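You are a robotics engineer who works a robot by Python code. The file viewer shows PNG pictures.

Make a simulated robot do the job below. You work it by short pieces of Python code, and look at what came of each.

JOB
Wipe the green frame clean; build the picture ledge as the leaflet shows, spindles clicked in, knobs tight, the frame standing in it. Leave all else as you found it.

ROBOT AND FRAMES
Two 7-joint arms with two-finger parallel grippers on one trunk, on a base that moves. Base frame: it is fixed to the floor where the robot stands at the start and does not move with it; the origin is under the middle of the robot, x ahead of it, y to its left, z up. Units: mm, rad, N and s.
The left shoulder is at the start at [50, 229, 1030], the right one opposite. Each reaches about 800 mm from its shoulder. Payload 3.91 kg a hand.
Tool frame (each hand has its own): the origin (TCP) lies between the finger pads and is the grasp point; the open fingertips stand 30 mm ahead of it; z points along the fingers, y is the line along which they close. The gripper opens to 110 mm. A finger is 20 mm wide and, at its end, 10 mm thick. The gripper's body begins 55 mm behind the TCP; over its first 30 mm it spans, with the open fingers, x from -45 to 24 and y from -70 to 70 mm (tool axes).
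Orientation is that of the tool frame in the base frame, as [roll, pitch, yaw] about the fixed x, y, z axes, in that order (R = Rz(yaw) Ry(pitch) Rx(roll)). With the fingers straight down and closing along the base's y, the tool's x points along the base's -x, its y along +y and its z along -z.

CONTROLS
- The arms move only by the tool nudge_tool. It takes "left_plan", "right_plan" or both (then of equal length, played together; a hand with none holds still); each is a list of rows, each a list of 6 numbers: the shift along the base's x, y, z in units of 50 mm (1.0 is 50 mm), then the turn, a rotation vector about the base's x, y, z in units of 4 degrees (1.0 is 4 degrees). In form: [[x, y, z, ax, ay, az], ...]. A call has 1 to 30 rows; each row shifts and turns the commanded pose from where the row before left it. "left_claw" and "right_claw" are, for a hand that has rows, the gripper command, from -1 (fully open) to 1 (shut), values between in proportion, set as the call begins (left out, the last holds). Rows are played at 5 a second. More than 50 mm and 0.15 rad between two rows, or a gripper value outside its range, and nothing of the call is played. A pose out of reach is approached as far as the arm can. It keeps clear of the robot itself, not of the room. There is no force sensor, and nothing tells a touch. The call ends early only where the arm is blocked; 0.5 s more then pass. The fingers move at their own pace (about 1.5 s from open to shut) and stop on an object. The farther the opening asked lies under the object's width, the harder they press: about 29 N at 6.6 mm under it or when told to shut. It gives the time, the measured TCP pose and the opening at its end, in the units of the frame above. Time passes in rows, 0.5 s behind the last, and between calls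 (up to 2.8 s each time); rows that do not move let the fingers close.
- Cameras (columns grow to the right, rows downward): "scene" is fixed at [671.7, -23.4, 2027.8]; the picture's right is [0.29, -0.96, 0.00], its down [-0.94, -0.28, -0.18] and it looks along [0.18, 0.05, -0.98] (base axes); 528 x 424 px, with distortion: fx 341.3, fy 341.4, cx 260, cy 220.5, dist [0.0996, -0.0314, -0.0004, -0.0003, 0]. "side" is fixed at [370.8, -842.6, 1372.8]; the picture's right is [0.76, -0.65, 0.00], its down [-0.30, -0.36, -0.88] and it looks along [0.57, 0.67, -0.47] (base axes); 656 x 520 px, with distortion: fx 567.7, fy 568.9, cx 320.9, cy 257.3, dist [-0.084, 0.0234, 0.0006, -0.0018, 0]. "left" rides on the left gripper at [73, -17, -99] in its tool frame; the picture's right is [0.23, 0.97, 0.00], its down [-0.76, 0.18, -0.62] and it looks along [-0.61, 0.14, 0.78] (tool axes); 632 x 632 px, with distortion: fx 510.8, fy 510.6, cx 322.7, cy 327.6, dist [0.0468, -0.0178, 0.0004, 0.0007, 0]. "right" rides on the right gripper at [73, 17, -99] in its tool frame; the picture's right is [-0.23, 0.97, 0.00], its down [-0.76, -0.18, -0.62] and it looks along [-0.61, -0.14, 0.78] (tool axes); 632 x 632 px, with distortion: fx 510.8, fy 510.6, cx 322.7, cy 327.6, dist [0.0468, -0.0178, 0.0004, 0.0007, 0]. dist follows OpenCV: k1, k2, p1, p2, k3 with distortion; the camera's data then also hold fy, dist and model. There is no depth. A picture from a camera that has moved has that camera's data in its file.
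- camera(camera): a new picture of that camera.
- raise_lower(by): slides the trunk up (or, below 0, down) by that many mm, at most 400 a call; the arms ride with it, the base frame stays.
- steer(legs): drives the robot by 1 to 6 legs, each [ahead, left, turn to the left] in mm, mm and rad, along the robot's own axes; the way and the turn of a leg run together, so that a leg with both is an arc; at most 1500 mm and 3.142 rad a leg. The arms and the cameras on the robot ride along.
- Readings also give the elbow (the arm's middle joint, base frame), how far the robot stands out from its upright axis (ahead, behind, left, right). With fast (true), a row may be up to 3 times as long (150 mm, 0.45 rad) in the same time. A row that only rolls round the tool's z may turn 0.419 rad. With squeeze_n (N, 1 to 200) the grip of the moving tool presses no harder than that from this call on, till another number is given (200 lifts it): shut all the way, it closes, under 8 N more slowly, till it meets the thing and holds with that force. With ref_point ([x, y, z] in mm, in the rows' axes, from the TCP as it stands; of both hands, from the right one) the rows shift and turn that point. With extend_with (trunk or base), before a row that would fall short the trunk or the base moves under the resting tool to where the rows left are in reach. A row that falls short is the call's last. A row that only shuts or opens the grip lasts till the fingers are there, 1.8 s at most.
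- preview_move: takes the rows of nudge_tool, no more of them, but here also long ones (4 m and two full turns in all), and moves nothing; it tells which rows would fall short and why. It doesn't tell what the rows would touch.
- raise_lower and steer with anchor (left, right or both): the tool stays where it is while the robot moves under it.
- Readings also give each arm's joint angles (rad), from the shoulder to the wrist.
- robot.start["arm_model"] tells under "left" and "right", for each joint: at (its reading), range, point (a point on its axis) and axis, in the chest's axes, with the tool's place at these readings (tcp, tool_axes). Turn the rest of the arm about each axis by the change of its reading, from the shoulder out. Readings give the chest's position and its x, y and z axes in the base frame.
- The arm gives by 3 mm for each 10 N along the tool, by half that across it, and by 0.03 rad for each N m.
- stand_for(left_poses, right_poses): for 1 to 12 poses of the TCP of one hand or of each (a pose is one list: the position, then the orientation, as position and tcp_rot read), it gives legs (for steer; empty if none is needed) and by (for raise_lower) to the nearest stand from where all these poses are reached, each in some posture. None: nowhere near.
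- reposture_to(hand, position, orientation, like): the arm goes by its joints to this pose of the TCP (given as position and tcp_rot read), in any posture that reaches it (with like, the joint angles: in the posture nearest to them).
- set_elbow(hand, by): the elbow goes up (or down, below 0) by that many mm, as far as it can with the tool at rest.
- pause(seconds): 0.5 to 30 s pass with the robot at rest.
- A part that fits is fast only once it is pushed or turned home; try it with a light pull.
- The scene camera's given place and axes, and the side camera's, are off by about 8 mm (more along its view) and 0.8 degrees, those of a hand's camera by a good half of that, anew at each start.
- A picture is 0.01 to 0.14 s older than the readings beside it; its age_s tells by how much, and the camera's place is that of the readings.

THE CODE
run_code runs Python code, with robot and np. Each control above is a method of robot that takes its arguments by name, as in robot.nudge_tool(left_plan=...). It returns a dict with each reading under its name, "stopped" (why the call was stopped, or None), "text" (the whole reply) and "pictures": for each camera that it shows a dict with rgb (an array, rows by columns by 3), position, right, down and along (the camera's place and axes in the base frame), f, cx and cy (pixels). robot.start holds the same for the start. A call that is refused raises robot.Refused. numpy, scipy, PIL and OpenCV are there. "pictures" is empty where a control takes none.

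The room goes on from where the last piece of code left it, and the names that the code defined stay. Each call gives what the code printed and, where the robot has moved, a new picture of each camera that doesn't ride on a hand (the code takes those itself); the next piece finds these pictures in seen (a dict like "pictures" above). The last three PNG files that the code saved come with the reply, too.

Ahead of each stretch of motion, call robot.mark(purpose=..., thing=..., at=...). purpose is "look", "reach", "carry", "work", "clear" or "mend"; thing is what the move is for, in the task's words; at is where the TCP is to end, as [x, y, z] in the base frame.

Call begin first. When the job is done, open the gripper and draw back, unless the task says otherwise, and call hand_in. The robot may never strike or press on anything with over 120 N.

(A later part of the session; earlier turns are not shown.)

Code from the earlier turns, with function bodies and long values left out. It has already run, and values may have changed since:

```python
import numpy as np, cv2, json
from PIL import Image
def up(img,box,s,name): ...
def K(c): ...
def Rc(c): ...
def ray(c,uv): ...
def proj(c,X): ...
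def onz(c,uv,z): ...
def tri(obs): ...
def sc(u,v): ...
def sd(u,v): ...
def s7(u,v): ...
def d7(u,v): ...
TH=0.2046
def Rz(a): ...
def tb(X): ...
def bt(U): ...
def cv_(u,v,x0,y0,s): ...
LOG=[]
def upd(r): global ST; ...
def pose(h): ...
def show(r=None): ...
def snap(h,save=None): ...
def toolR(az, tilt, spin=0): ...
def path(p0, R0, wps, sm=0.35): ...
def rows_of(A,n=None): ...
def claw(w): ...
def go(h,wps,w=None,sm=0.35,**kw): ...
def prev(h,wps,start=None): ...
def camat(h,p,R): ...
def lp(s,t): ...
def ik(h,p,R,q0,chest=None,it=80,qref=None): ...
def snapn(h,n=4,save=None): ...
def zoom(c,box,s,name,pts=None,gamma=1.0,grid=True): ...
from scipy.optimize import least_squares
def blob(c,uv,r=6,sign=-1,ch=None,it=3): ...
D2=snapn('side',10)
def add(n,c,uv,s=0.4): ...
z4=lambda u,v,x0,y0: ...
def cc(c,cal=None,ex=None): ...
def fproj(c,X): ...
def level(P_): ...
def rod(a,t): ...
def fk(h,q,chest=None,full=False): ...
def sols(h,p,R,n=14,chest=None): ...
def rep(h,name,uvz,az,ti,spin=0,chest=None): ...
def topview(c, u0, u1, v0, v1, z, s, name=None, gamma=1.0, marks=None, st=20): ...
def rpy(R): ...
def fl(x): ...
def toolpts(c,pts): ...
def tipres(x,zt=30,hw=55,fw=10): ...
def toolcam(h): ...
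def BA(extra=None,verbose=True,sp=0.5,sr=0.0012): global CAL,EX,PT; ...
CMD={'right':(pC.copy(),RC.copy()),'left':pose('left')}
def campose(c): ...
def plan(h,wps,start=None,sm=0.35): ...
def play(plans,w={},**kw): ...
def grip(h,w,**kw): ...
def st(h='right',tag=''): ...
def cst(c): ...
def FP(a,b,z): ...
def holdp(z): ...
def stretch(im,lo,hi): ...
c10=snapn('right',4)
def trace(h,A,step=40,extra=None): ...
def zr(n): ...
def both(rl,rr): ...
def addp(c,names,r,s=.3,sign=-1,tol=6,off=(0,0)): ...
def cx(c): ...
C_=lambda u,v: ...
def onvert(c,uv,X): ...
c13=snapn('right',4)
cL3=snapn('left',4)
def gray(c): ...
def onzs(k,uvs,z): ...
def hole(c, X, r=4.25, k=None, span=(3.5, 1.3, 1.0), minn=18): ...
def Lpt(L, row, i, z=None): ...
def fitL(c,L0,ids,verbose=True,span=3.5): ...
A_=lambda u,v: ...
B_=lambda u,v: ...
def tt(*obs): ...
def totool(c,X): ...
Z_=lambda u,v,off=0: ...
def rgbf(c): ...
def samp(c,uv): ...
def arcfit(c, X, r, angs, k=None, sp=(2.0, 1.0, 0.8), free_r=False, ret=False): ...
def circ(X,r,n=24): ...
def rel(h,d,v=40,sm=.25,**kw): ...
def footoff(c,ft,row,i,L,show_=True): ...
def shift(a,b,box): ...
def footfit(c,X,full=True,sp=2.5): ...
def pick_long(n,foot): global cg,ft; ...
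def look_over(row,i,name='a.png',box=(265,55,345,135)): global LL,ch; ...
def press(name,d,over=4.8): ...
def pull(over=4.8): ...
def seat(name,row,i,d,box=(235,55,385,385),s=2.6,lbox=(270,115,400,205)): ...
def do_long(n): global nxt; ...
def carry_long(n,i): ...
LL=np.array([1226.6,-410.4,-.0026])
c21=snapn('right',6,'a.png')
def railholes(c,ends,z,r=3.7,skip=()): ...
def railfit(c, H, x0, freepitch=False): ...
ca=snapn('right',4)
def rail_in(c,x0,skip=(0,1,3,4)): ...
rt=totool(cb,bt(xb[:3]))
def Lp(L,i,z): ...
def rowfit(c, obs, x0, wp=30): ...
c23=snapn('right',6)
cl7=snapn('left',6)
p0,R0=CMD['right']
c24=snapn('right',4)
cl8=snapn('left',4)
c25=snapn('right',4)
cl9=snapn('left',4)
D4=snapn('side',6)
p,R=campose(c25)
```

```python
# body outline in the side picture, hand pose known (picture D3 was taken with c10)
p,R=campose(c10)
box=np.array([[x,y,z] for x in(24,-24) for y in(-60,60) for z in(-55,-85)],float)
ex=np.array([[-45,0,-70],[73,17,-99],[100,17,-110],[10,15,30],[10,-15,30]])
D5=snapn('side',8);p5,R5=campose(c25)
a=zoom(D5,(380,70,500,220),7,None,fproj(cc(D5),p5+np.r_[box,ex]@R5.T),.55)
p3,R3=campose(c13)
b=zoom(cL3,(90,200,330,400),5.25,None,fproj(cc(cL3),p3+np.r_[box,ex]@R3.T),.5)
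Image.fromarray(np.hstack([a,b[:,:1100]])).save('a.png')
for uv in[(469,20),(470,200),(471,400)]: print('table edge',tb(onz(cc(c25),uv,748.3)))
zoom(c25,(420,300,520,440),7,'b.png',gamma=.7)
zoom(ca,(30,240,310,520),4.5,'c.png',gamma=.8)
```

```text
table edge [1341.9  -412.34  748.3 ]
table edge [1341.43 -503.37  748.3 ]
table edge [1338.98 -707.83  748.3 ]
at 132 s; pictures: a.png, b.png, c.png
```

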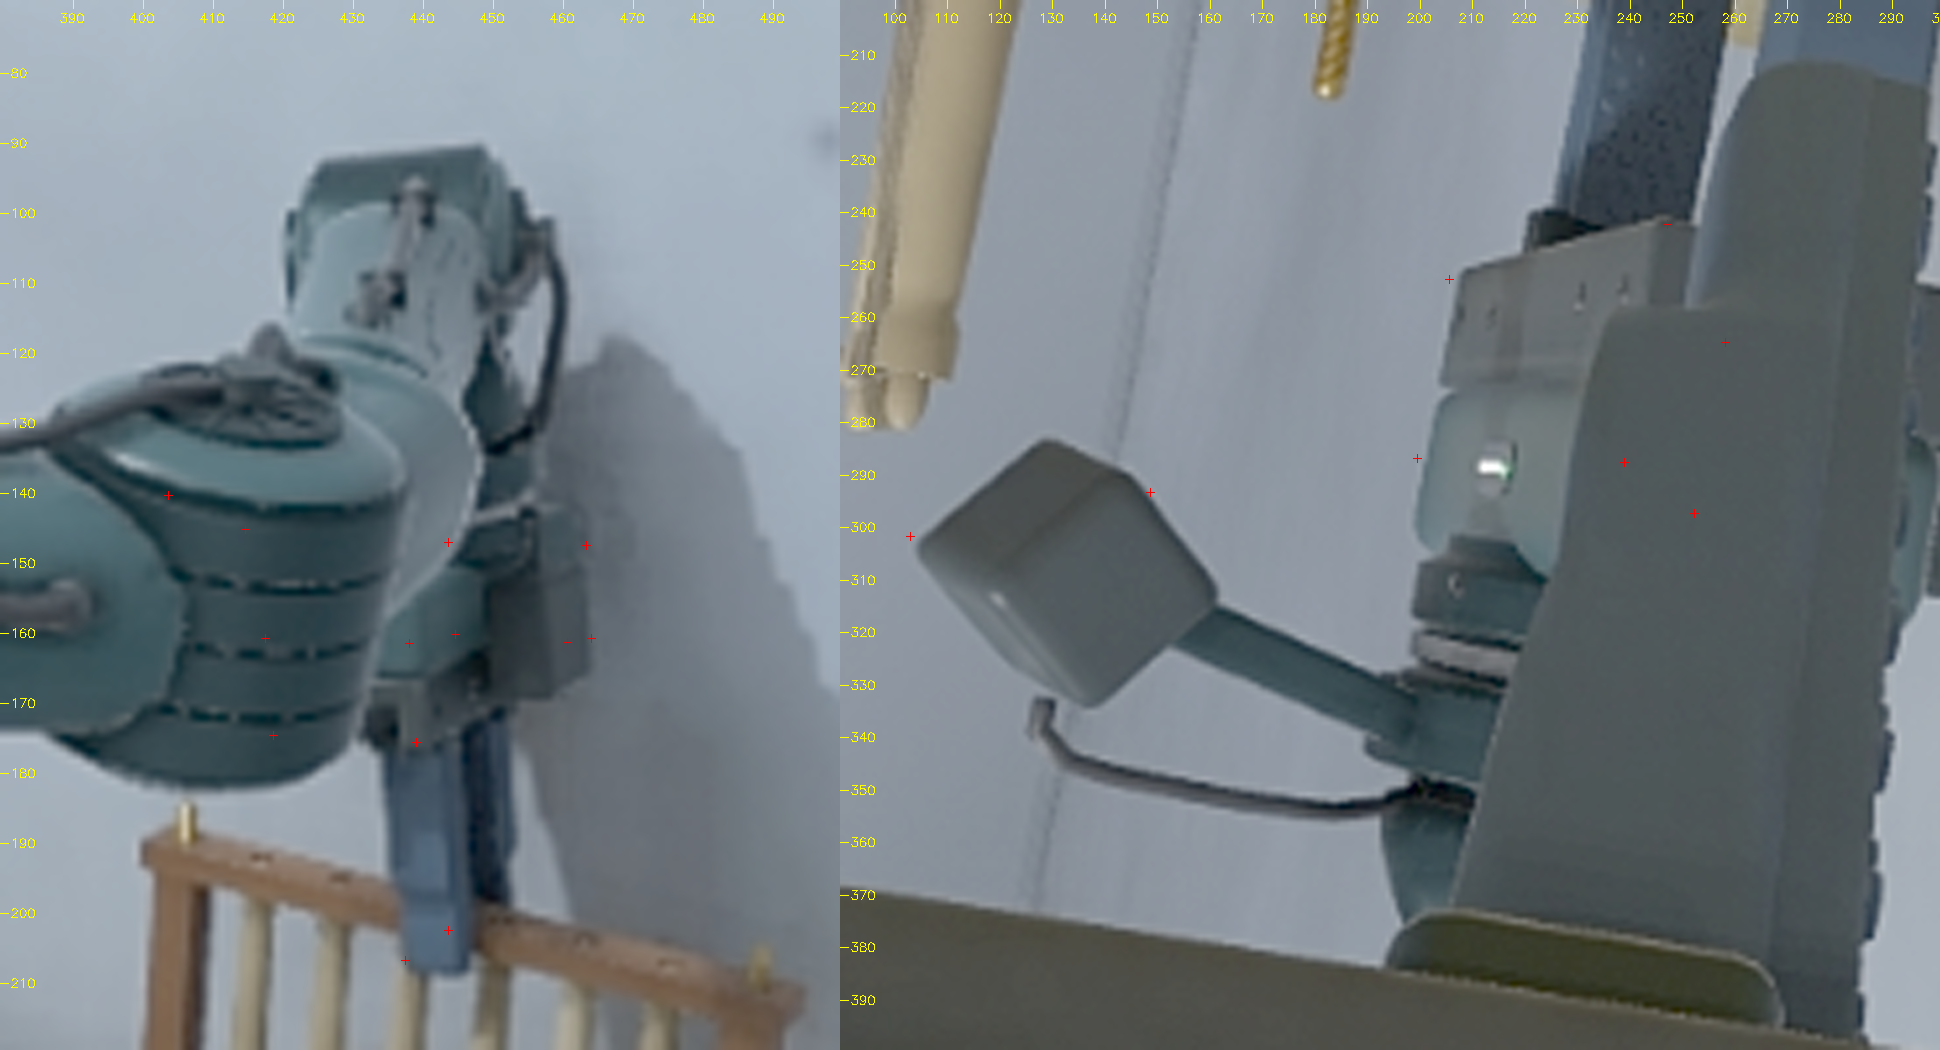

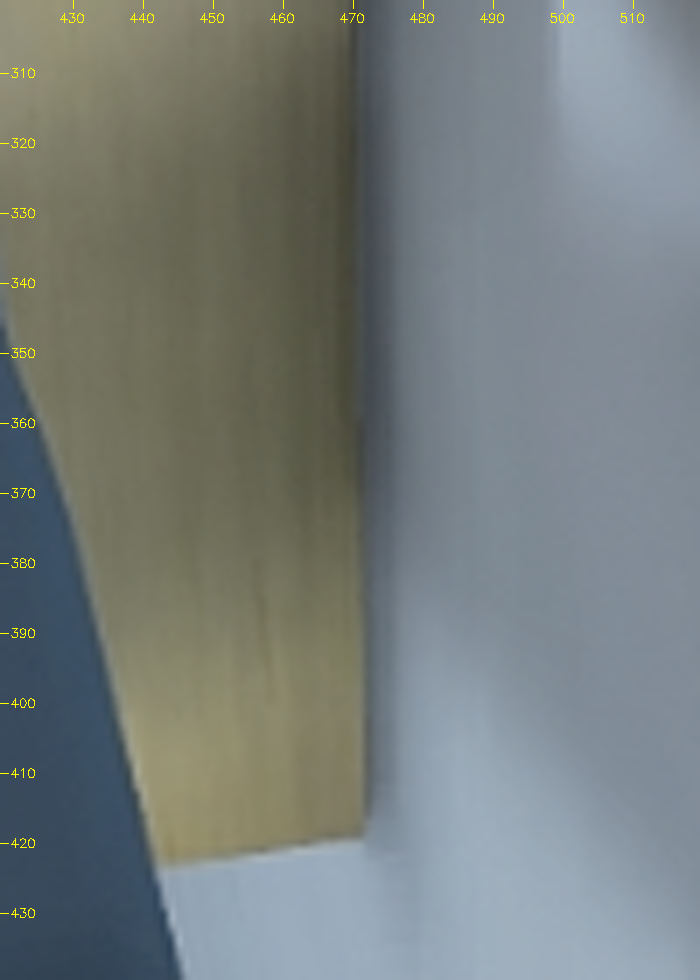

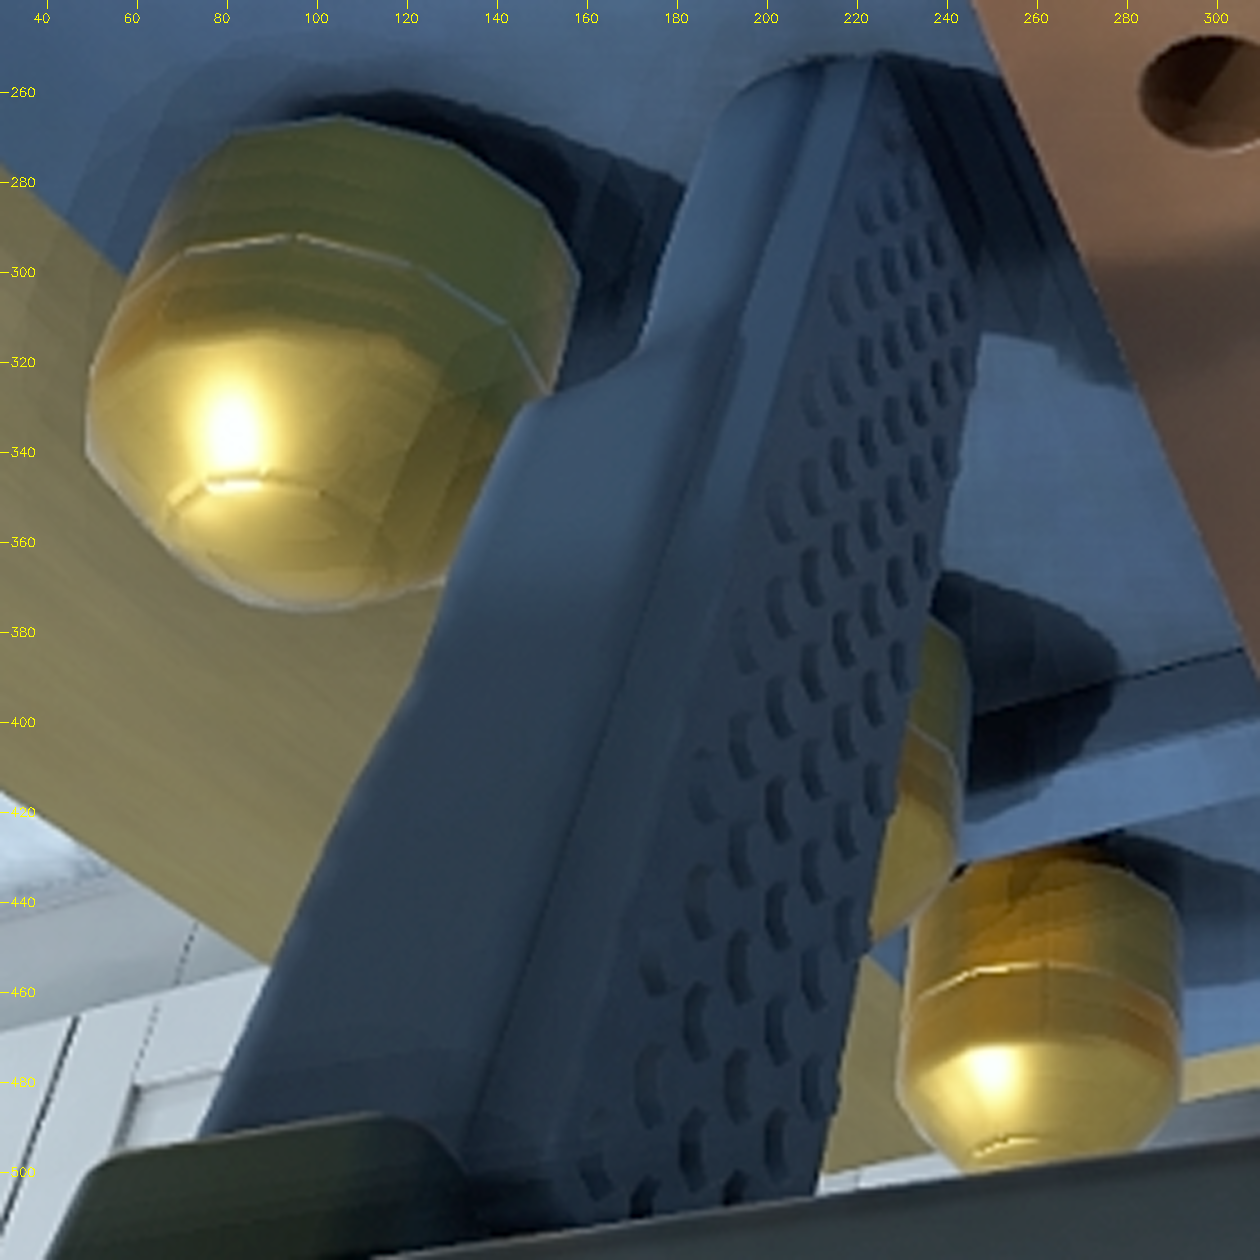

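```python
def cfit(X):
    X=tb(X);s=least_squares(lambda x:np.hypot(*(X[:,:2]-x[:2]).T)-x[2],[*X[:,:2].mean(0),12]);a=np.degrees(np.arctan2(X[:,1]-s.x[1],X[:,0]-s.x[0]));return s.x,a.round(1)
C_=lambda u,v:cv_(u,v,30,240,4.5);k=cc(ca)
bot=[(232,131),(338,116),(458,147),(545,208),(581,275)];seam=[(185,253),(295,234),(418,265),(507,322),(548,392)]
ZT=753.3
Xb=np.array([onz(k,C_(*q),ZT) for q in bot]);print(cfit(Xb))
print('seam z',[round(onvert(k,C_(*q),x)[2],1) for q,x in zip(seam,Xb)])
print('prism top',onvert(k,C_(268,332),Xb[1]))
cK=bt([*cfit(Xb)[0][:2],ZT]);print('ring',onvert(k,C_(280,535),cK),'sil',onvert(k,C_(270,600),cK))
k=cc(c21);A_=lambda u,v:cv_(u,v,40,0,6);B_=lambda u,v:cv_(u,v,130,210,4.5)
for nm,f_,vs in[('k1',A_,[(345,366),(440,385),(505,442),(540,520),(548,600)]),('k2',B_,[(108,112),(165,100),(220,116),(260,157),(273,205)]),('k3',B_,[(288,424),(335,413),(382,427),(416,460),(427,497)]),('k4',B_,[(385,658),(428,648),(474,660),(506,688)])]:
    X=np.array([onz(k,f_(*q),ZT) for q in vs]);print(nm,cfit(X))
for z in(776,779,782,785): print(z,tb(onz(k,A_(272,620),z)))
print(tt((cc(c21),B_(292,598)),(cc(D2),sd(745,815))))
zoom(D2,(380,320,510,400),11,'a.png',gamma=.7)
```

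```text
(array([ 911.73, -592.94,   12.6 ]), array([ 92.9,  62.5,  31. ,   1. , -26.5]))
seam z [np.float64(763.7), np.float64(763.5), np.float64(763.6), np.float64(763.4), np.float64(763.6)]
prism top [1017.01 -383.52  771.  ]
ring [1012.95 -395.16  775.44] sil [1013.43 -395.52  779.9 ]
k1 (array([ 919.28, -506.54,   11.02]), array([ 82.8,  47.3,  19.3,  -9.8, -40. ]))
k2 (array([ 912.24, -591.65,   11.93]), array([109.2,  72.7,  40.5,   7.1, -26.2]))
k3 (array([ 915.53, -640.05,   11.56]), array([107.8,  73.4,  41.4,   7.1, -25.2]))
k4 (array([ 914.02, -682.51,   11.44]), array([110.4,  75.9,  41. ,   5.9]))
776 [ 917.5  -506.96  776.  ]
779 [ 918.97 -506.49  779.  ]
782 [ 920.44 -506.01  782.  ]
785 [ 921.92 -505.54  785.  ]
(array([ 914.69, -638.75,  779.76]), array([0.27, 0.27]))
at 132 s; pictures: a.png
```

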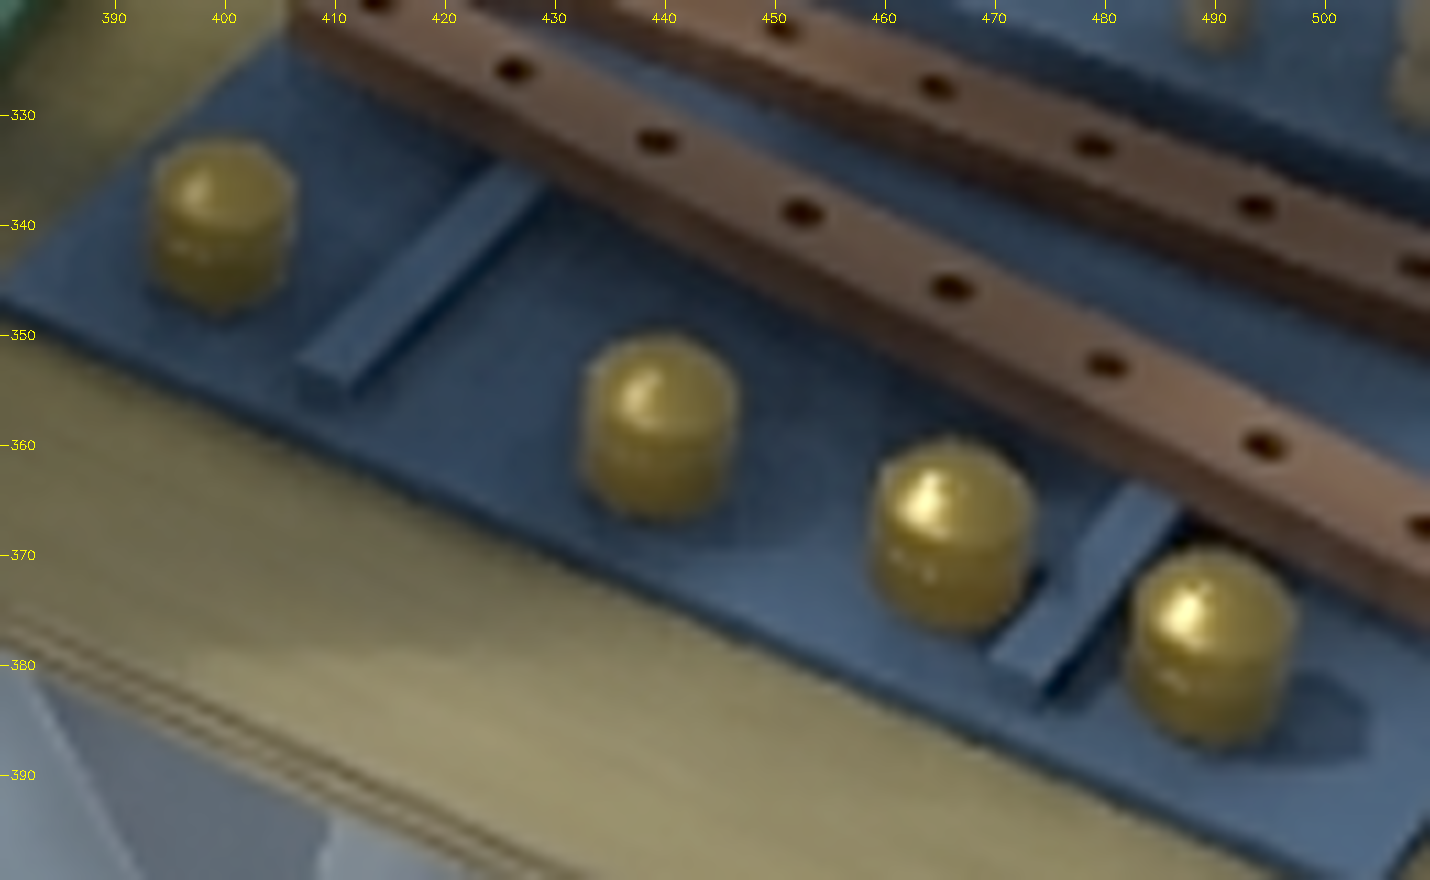

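```python
p0,R0=CMD['right']
robot.mark(purpose='clear',thing='back rail',at=fl(p0+[0,0,45]))
play({'right':[[0,0,.03,0,0,0],[0,0,.04,0,0,0]]+rows_of(path(p0+[0,0,3.5],R0,[(p0+[0,0,42],None,100)],.25))},{'right':36});st()
RK=toolR(-75,0)
robot.mark(purpose='reach',thing='knob 1',at=fl(bt([919,-507,787.5])))
go('right',[(bt([1200,-425,955]),None,200),(bt([935,-503,870]),RK,225),(bt([919.3,-507.2,822]),RK,130)]);st()
ck=snapn('right',5);cst(ck)
def kverts(C,a0=0,R=12.42): an=np.radians(a0+30*np.arange(12))+TH;return np.array(C)+R*np.c_[np.cos(an),np.sin(an),0*an]
C0=bt([918.5,-507.3,ZT])
zoom(ck,(220,110,400,290),6,'a.png',fproj(cc(ck),np.r_[kverts(C0),kverts(C0+[0,0,10.3]),[C0+[0,0,26.5]]]),.8)
```

```text
t 134.1 right cmd [1270.15 -407.14  952.77] read-cmd [-0.84  0.77  0.33] rot [-0.5 -3.5 -0.2] w 36.2 q [ 1.5   0.63 -1.35  1.03  1.26 -1.75  1.94] chest z 1122.6
 t 136.9 right cmd [ 919.3 -507.2  822. ] read-cmd [-2.9 -1.3 -1.2] rot [-0.3 -2.8 -2.2] w 36.2 q [ 1.07  1.84 -1.57  2.24  1.36 -1.11  1.76] chest z 1116.7
   view 84 cam-cmd [-2.23 -0.09 -0.47] rot [ 2.3  1.4 -1.6]
at 137 s; pictures: scene, side, a.png
```

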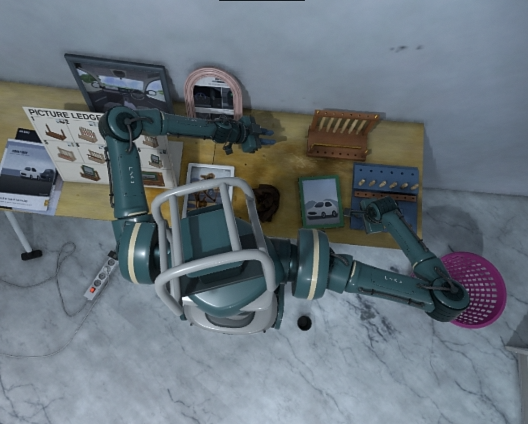

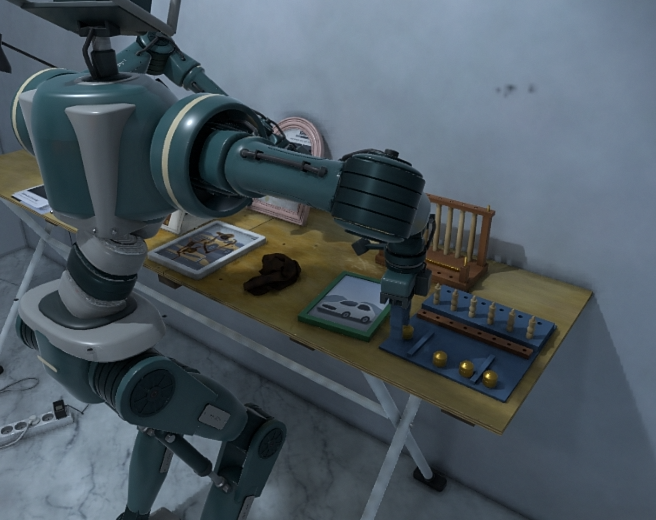

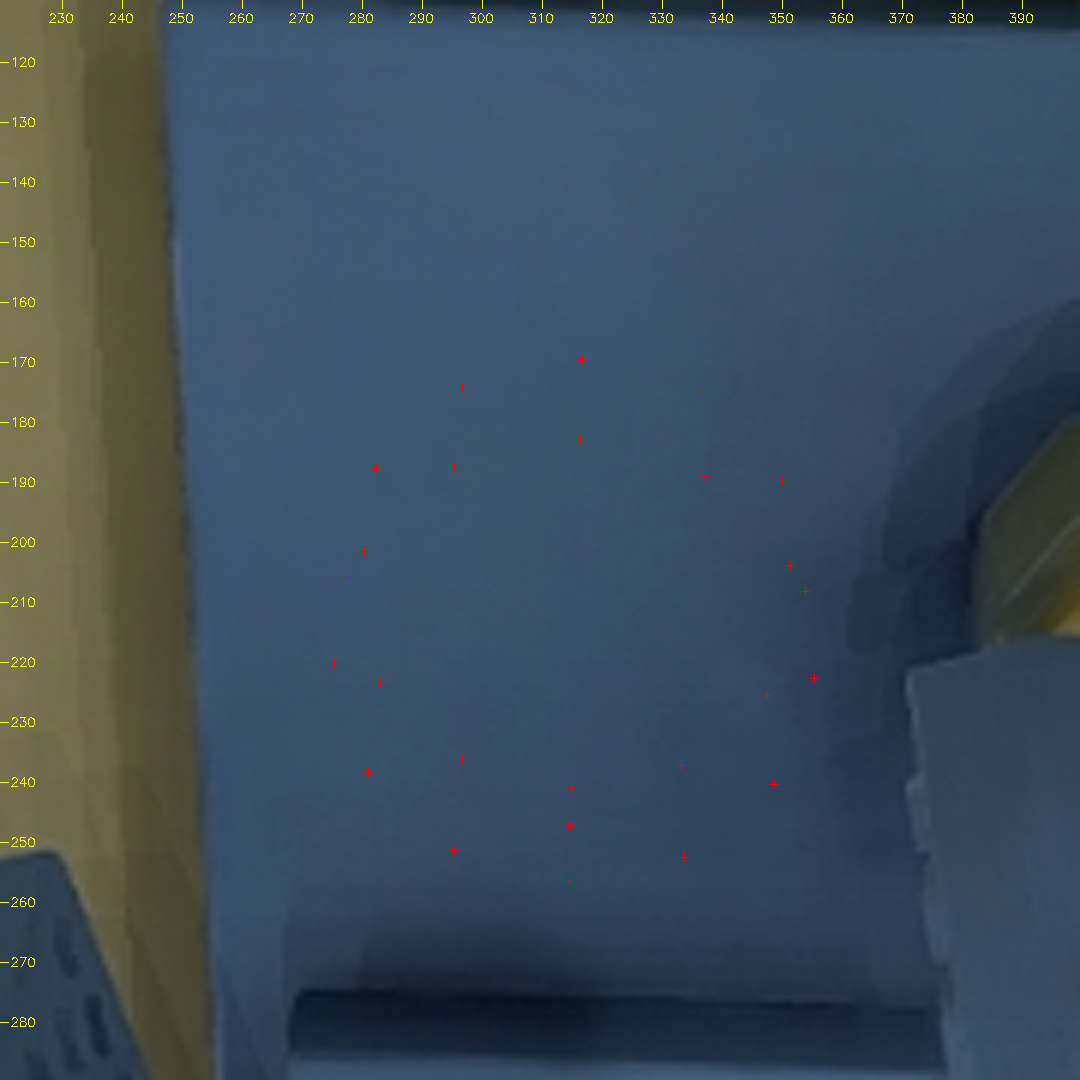

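```python
Image.fromarray(zoom(ck,(0,0,632,632),1.6,None,gamma=.8,grid=False)).save('a.png')
D6=snapn('side',8)
Image.fromarray(np.hstack([zoom(D5,(360,280,530,410),5.5,None,gamma=.7),zoom(D6,(360,280,530,410),5.5,None,gamma=.7)])).save('b.png')
print(LOG[-1][1]);print(np.array(LOG[-1][0]['right_plan']))
```

```text
time_s: 136.9
left_position: [1167.5, 99.8, 899.6]
left_tcp_rot: [-3.139, 0.922, 2.091]
left_width: 23.7
left_joint angles: [1.874, 0.265, -2.309, 1.695, 0.724, 0.031, 1.103]
left_elbow: [953.0, 425.0, 1194.6]
right_position: [1000.6, -311.7, 820.8]
right_tcp_rot: [3.139, 0.001, 2.035]
right_width: 36.2
right_joint angles: [1.07, 1.841, -1.569, 2.239, 1.363, -1.11, 1.758]
right_elbow: [778.1, -454.7, 1145.3]
right joints allow a turn about the tool's z of: [1.222, -4.712]
trunk travel left (down, up): [-340.0, 163.0]
robot x, y, heading: [675.0, 68.7, 0.201]
stands out: [534.0, 295.0, 363.0, 591.0]
chest position: [675.4, 66.5, 1116.7]
chest axes: [[0.9796, 0.201, 0.0], [-0.201, 0.9796, 0.0], [0.0, 0.0, 1.0]]
[[-0.21 -0.1   0.01  0.    0.    0.  ]
 [-0.59 -0.29  0.02  0.    0.    0.  ]
 [-0.72 -0.36 -0.08  0.14  0.05  0.22]
 [-0.75 -0.4  -0.23  0.33  0.11  0.53]
 [-0.75 -0.4  -0.26  0.37  0.13  0.59]
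 [-0.75 -0.4  -0.26  0.37  0.13  0.59]
 [-0.75 -0.4  -0.26  0.37  0.13  0.59]
 [-0.75 -0.4  -0.26  0.37  0.13  0.59]
 [-0.67 -0.36 -0.29  0.32  0.11  0.51]
 [-0.34 -0.18 -0.42  0.12  0.04  0.19]
 [-0.13 -0.06 -0.42  0.    0.    0.  ]
 [-0.04 -0.02 -0.15  0.    0.    0.  ]]
at 137 s; pictures: a.png, b.png
```

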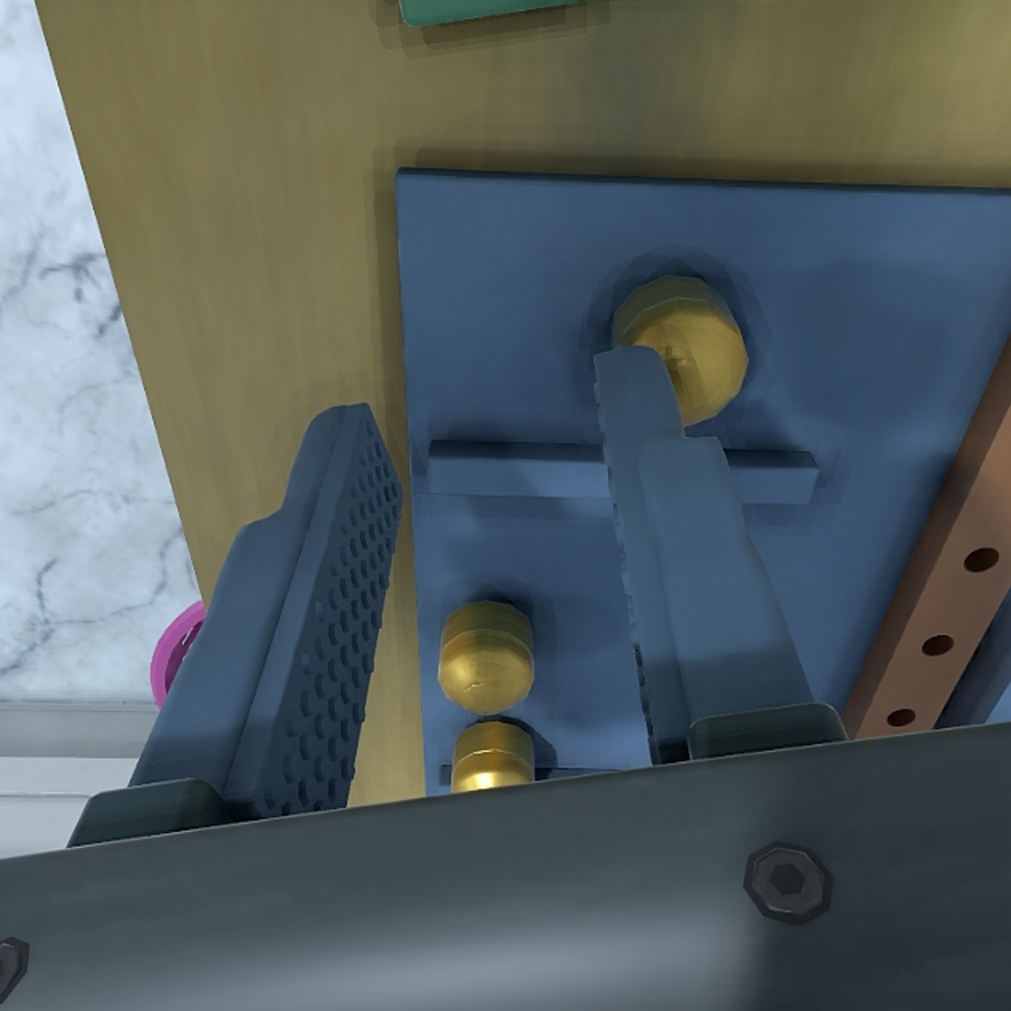

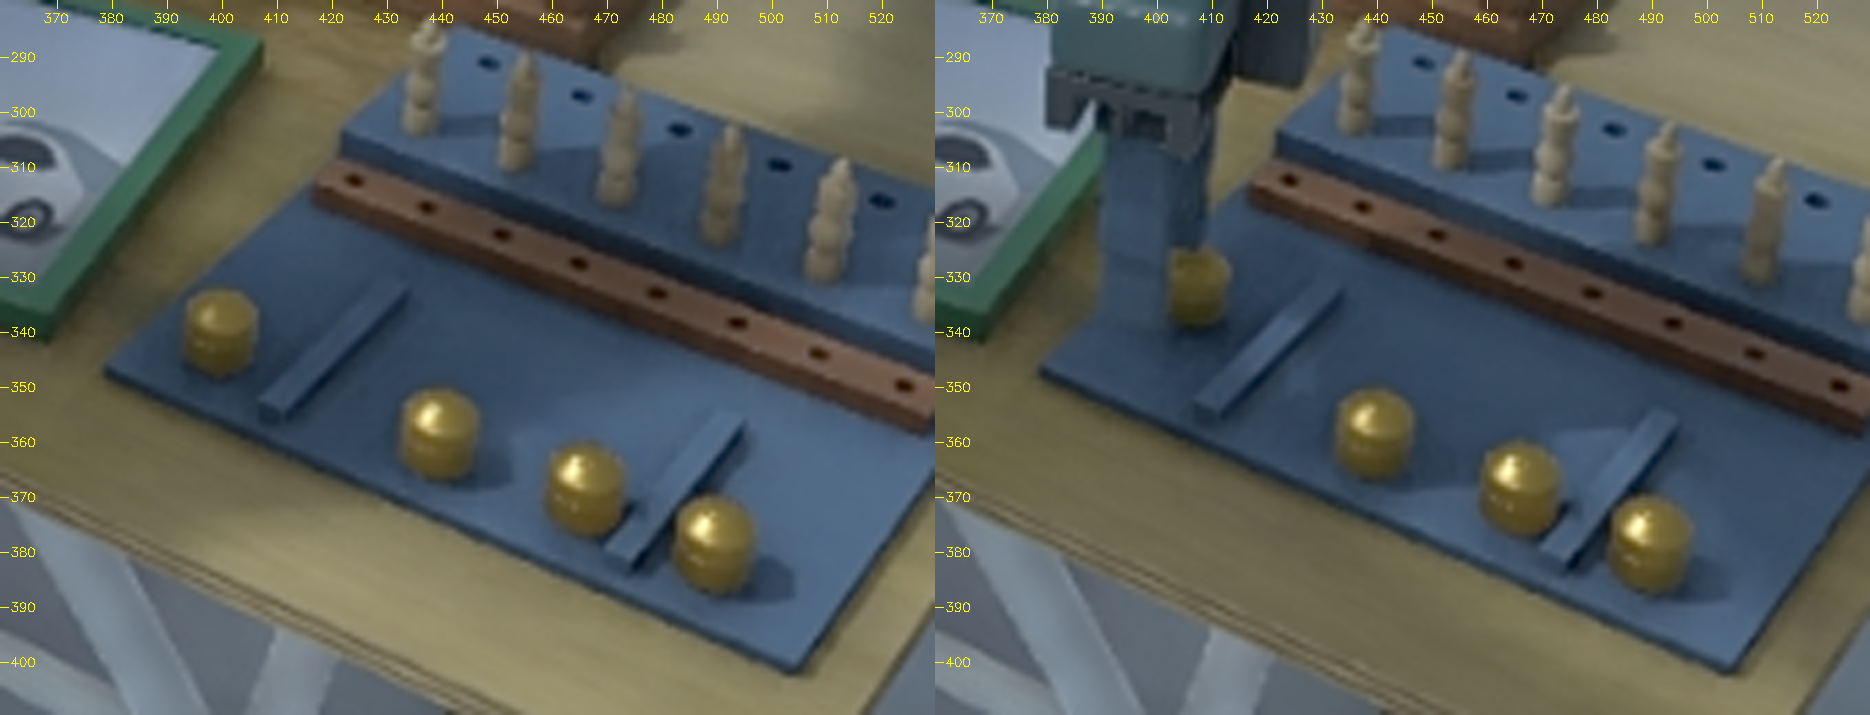

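```python
def knobfit(c,C0,a0=None,span=2.5,arc=80,dz=0,R=12.42):
    # near-side bottom edges of the 12-gon; returns centre (base), vertex angle (deg, table frame)
    k=cc(c);d=k['position']-C0;ac=np.degrees(np.arctan2(d[1],d[0])-TH)
    def score(C,a):
        an=np.arange(ac-arc,ac+arc+1,4.);m=(an-a)%30-15;rr=R*np.cos(np.radians(15))/np.cos(np.radians(m))
        E=np.c_[np.cos(np.radians(an)+TH),np.sin(np.radians(an)+TH),0*an];X=C+E*rr[:,None]
        return np.minimum(np.linalg.norm(samp(c,fproj(k,X+.3*E))-samp(c,fproj(k,X-.3*E)),axis=1),35).mean()
    best=(-1,)
    for a in([a0] if a0 is not None else range(0,30,5)):
        for dx in np.arange(-span,span+.01,.5):
            for dy in np.arange(-span,span+.01,.5):
                s=score(C0+[dx,dy,0],a)
                if s>best[0]: best=(s,dx,dy,a)
    from scipy.optimize import minimize
    r=minimize(lambda x:-score(C0+[x[0],x[1],0],x[2]*5),[best[1],best[2],best[3]/5],method='Nelder-Mead',options=dict(xatol=.01,fatol=.005,initial_simplex=np.array([best[1],best[2],best[3]/5])+np.r_[np.zeros((1,3)),np.eye(3)*.25]))
    return C0+[r.x[0],r.x[1],0],r.x[2]*5,-r.fun
X=onz(cc(ck),(425,173),ZT);d=cc(ck)['position']-X;d[2]=0;C0=X-12.4*d/np.linalg.norm(d);print(tb(C0))
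Ck,ak,s=knobfit(ck,C0,span=3,arc=70);print(tb(Ck),ak,s)
zoom(ck,(350,150,500,290),7,'a.png',fproj(cc(ck),np.r_[kverts(Ck,ak),kverts(Ck+[0,0,10.3],ak),[Ck+[0,0,26.5]]]),.7)
```

```text
[ 958.33 -505.74  753.3 ]
[ 958.29 -506.66  753.3 ] 19.483942911016456 8.425491333007812
at 137 s; pictures: a.png
```

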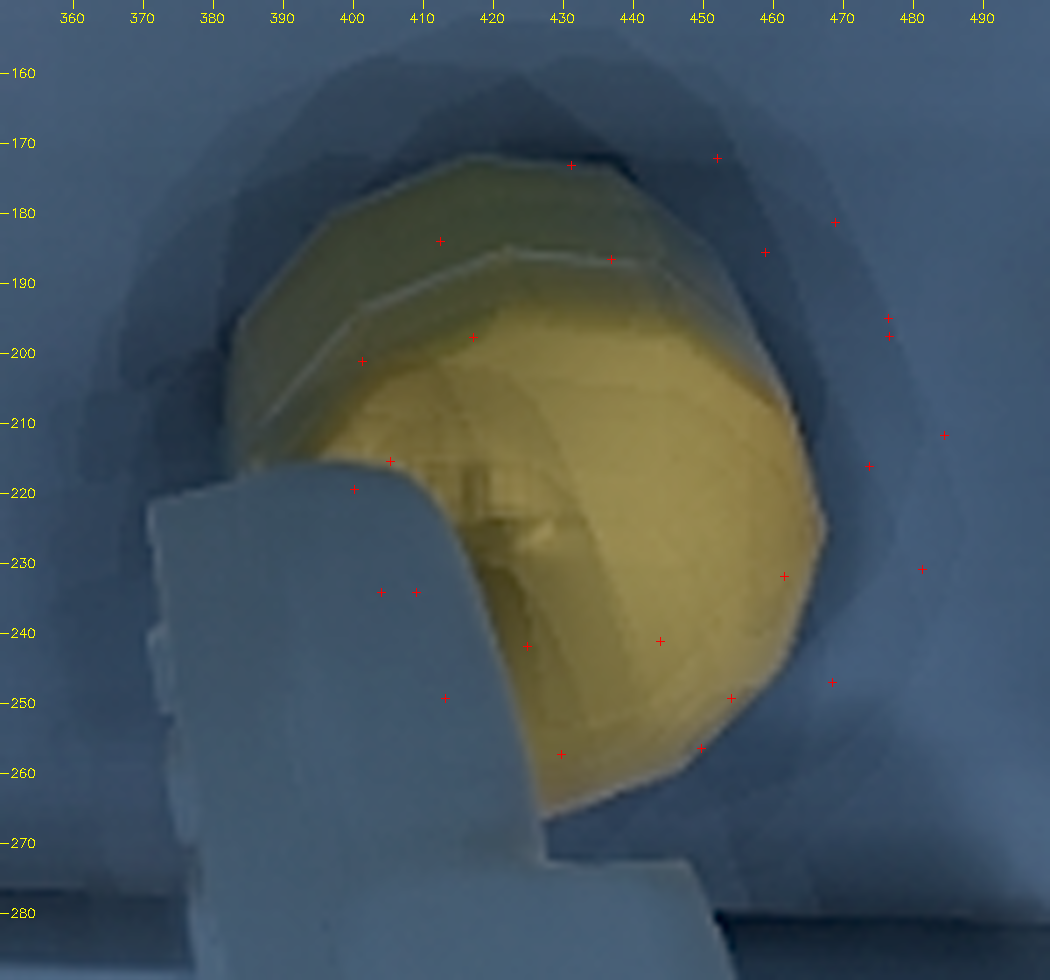

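```python
def kfit_pts(c,uvs,z,R=12.42):
    X=tb(onzs(cc(c),uvs,z));s=least_squares(lambda x:np.hypot(*(X[:,:2]-x).T)-R,X[:,:2].mean(0)+8*(X[:,:2].mean(0)-tb(c['position'])[:2])/np.linalg.norm(X[:,:2].mean(0)-tb(c['position'])[:2]))
    a=np.degrees(np.arctan2(X[:,1]-s.x[1],X[:,0]-s.x[0]));return bt([*s.x,z]),np.degrees(np.angle(np.exp(1j*np.radians(a*12)).mean()))/12,s.fun,a
C0,a0,e,aa=kfit_pts(ck,[(383.5,196),(397,180.3),(417,171.6),(437,173.2),(451,184.5)],ZT);print(tb(C0),a0,e,aa)
Ck,ak,s=knobfit(ck,C0,a0,span=.5,arc=70);print(tb(Ck),ak,s)
zoom(ck,(350,150,500,290),7,'a.png',fproj(cc(ck),np.r_[kverts(Ck,ak),kverts(Ck+[0,0,10.3],ak),[Ck+[0,0,26.5]]]),.7)
```

```text
[ 951.97 -506.79  753.3 ] 11.538505031809278 [ 0.03 -0.09  0.01  0.12 -0.1 ] [161.48 131.3  100.61  71.45  42.86]
[ 951.88 -506.7   753.3 ] 11.648317033227581 16.219799041748047
at 137 s; pictures: a.png
```

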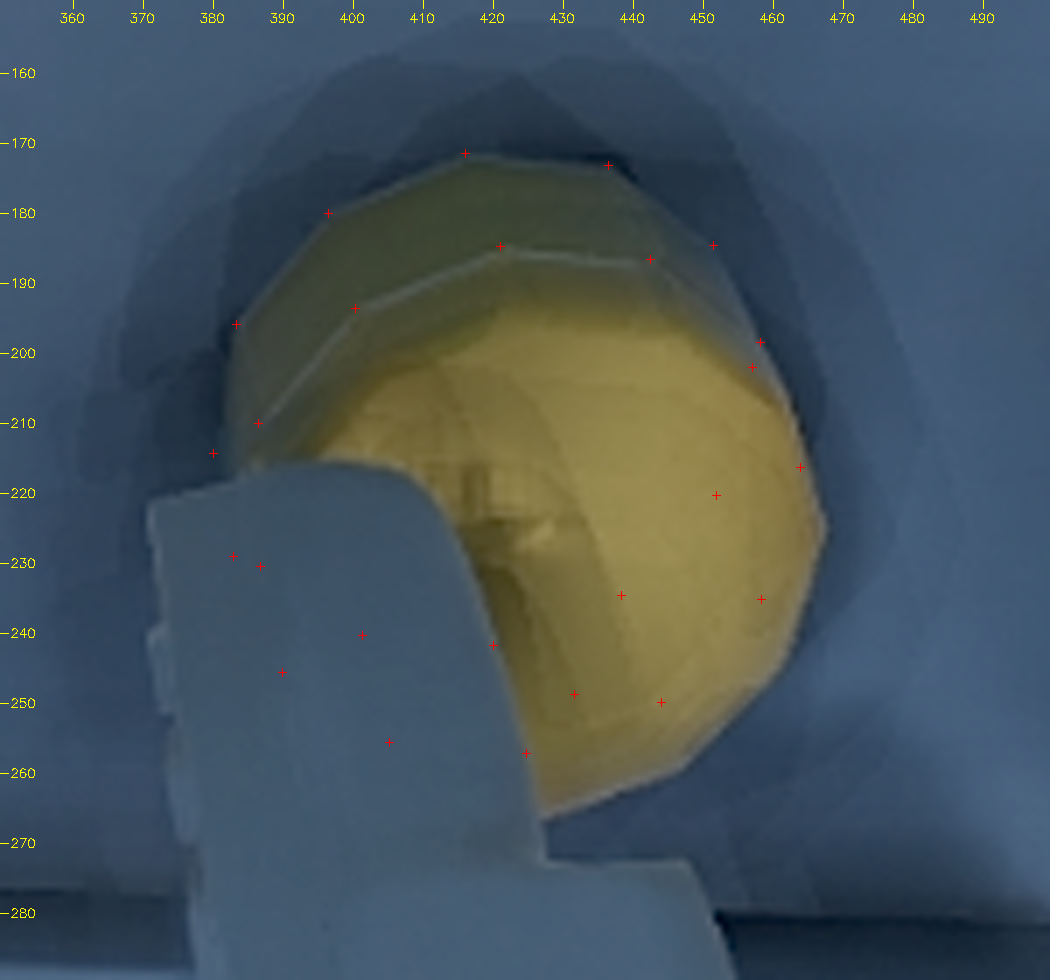

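```python
RK=toolR(-63.4,0)
g=np.array([953.4,-506.3,787.6])
robot.mark(purpose='reach',thing='knob 1',at=fl(bt(g)))
go('right',[(bt([g[0],g[1],817]),RK,100),(bt(g),None,60)],w=33);st()
ck=snapn('right',5);cst(ck)
Ck,ak,s=knobfit(ck,Ck,ak,span=2,arc=62);print(tb(Ck),ak,s,'tool',totool(ck,Ck))
zoom(ck,(210,180,410,380),5,'a.png',fproj(cc(ck),np.r_[kverts(Ck,ak),kverts(Ck+[0,0,10.3],ak),[Ck+[0,0,26.5]]]),.7)
```

```text
t 138.5 right cmd [ 953.4 -506.3  787.6] read-cmd [-2.14 -1.05 -0.5 ] rot [3.3 2.3 3.3] w 33.0 q [ 1.02  1.68 -1.57  2.1   1.33 -1.07  1.59] chest z 1116.7
   view 86 cam-cmd [-2.66 -0.79 -0.58] rot [1.9 2.5 5.1]
[ 951.03 -508.43  753.3 ] 10.762945849847977 29.645845413208008 tool [-1.42 -0.3  33.71]
at 139 s; pictures: scene, side, a.png
```

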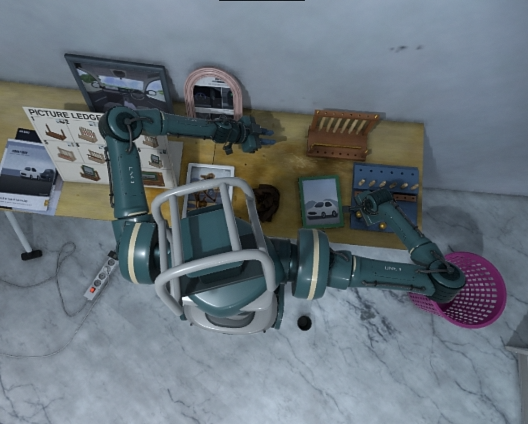

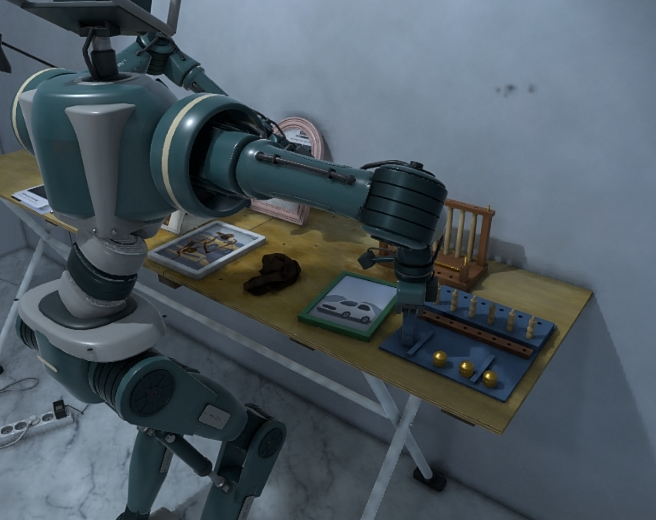

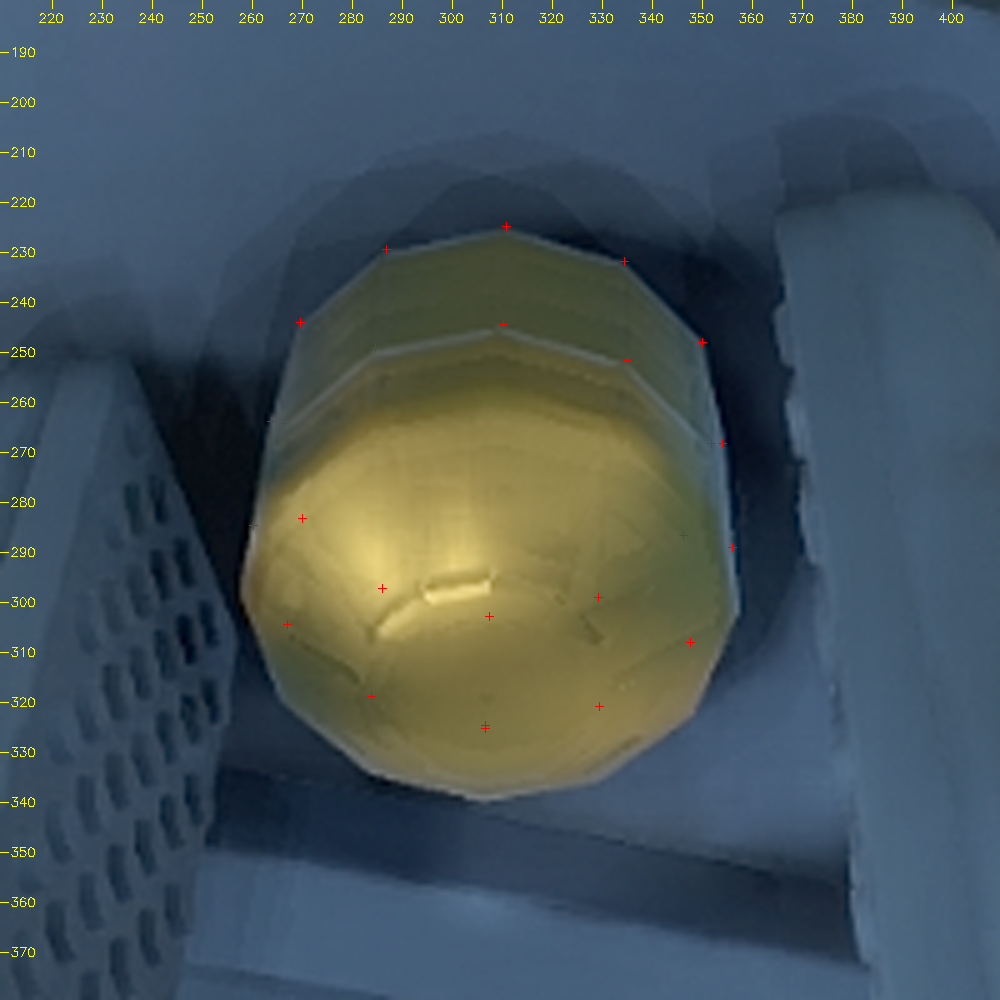

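```python
grip('right',0);st()
ck=snapn('right',5)
Ck,ak,s=knobfit(ck,Ck,ak,span=1,arc=50);kt=totool(ck,Ck);print(tb(Ck),ak,s,'tool',kt)
LL=np.array([1225.0,-410.8,-.005])
sL=tb(Lpt(LL,1,-1,909.8));print(sL)
RK2=toolR(60,0)
tK=bt(sL+[0,0,24])-RK2@kt
robot.mark(purpose='carry',thing='knob 1',at=fl(tK))
p=tb(CMD['right'][0])
w=[(bt([p[0],p[1],815]),None,100),(bt([1060,-440,920]),toolR(-5,0),200,42),(bt([1235,-325,985]),toolR(52,0),200,42),(tK,RK2,110,42)]
print(prev('right',w))
go('right',w);st()
c26=snapn('right',6);cst(c26);cl10=snapn('left',5)
Image.fromarray(np.hstack([zoom(c26,(130,60,480,410),2.6,None,fproj(cc(c26),np.array([Lpt(LL,1,-1,909.8),Lpt(LL,1,-1,898.5),Lpt(LL,1,0,898.5),Lpt(LL,1,1,898.5)])),.8),zoom(cl10,(280,280,410,410),7,None,gamma=.7)])).save('a.png')
```

```text
t 139.3 right cmd [ 953.4 -506.3  787.6] read-cmd [-2.14 -1.05 -0.5 ] rot [3.8 1.3 3.3] w 22.8 q [ 1.02  1.68 -1.57  2.1   1.33 -1.07  1.59] chest z 1116.7
[ 950.18 -508.97  753.3 ] 11.350464801778354 29.43254852294922 tool [-1.52 -1.34 33.82]
[1270.5  -311.03  909.8 ]
every row is in reach
 t 143.4 right cmd [1268.58 -311.67  967.62] read-cmd [ 0.84 -0.66  0.38] rot [-0.1 -4.1  0.8] w 22.7 q [ 1.55  0.53 -1.37  1.06  1.46 -1.72 -0.53] chest z 1116.5
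   view 88 cam-cmd [ 1.15 -0.79 -0.5 ] rot [-2.2 -4.6 -0.5]
at 143 s; pictures: scene, side, a.png
```

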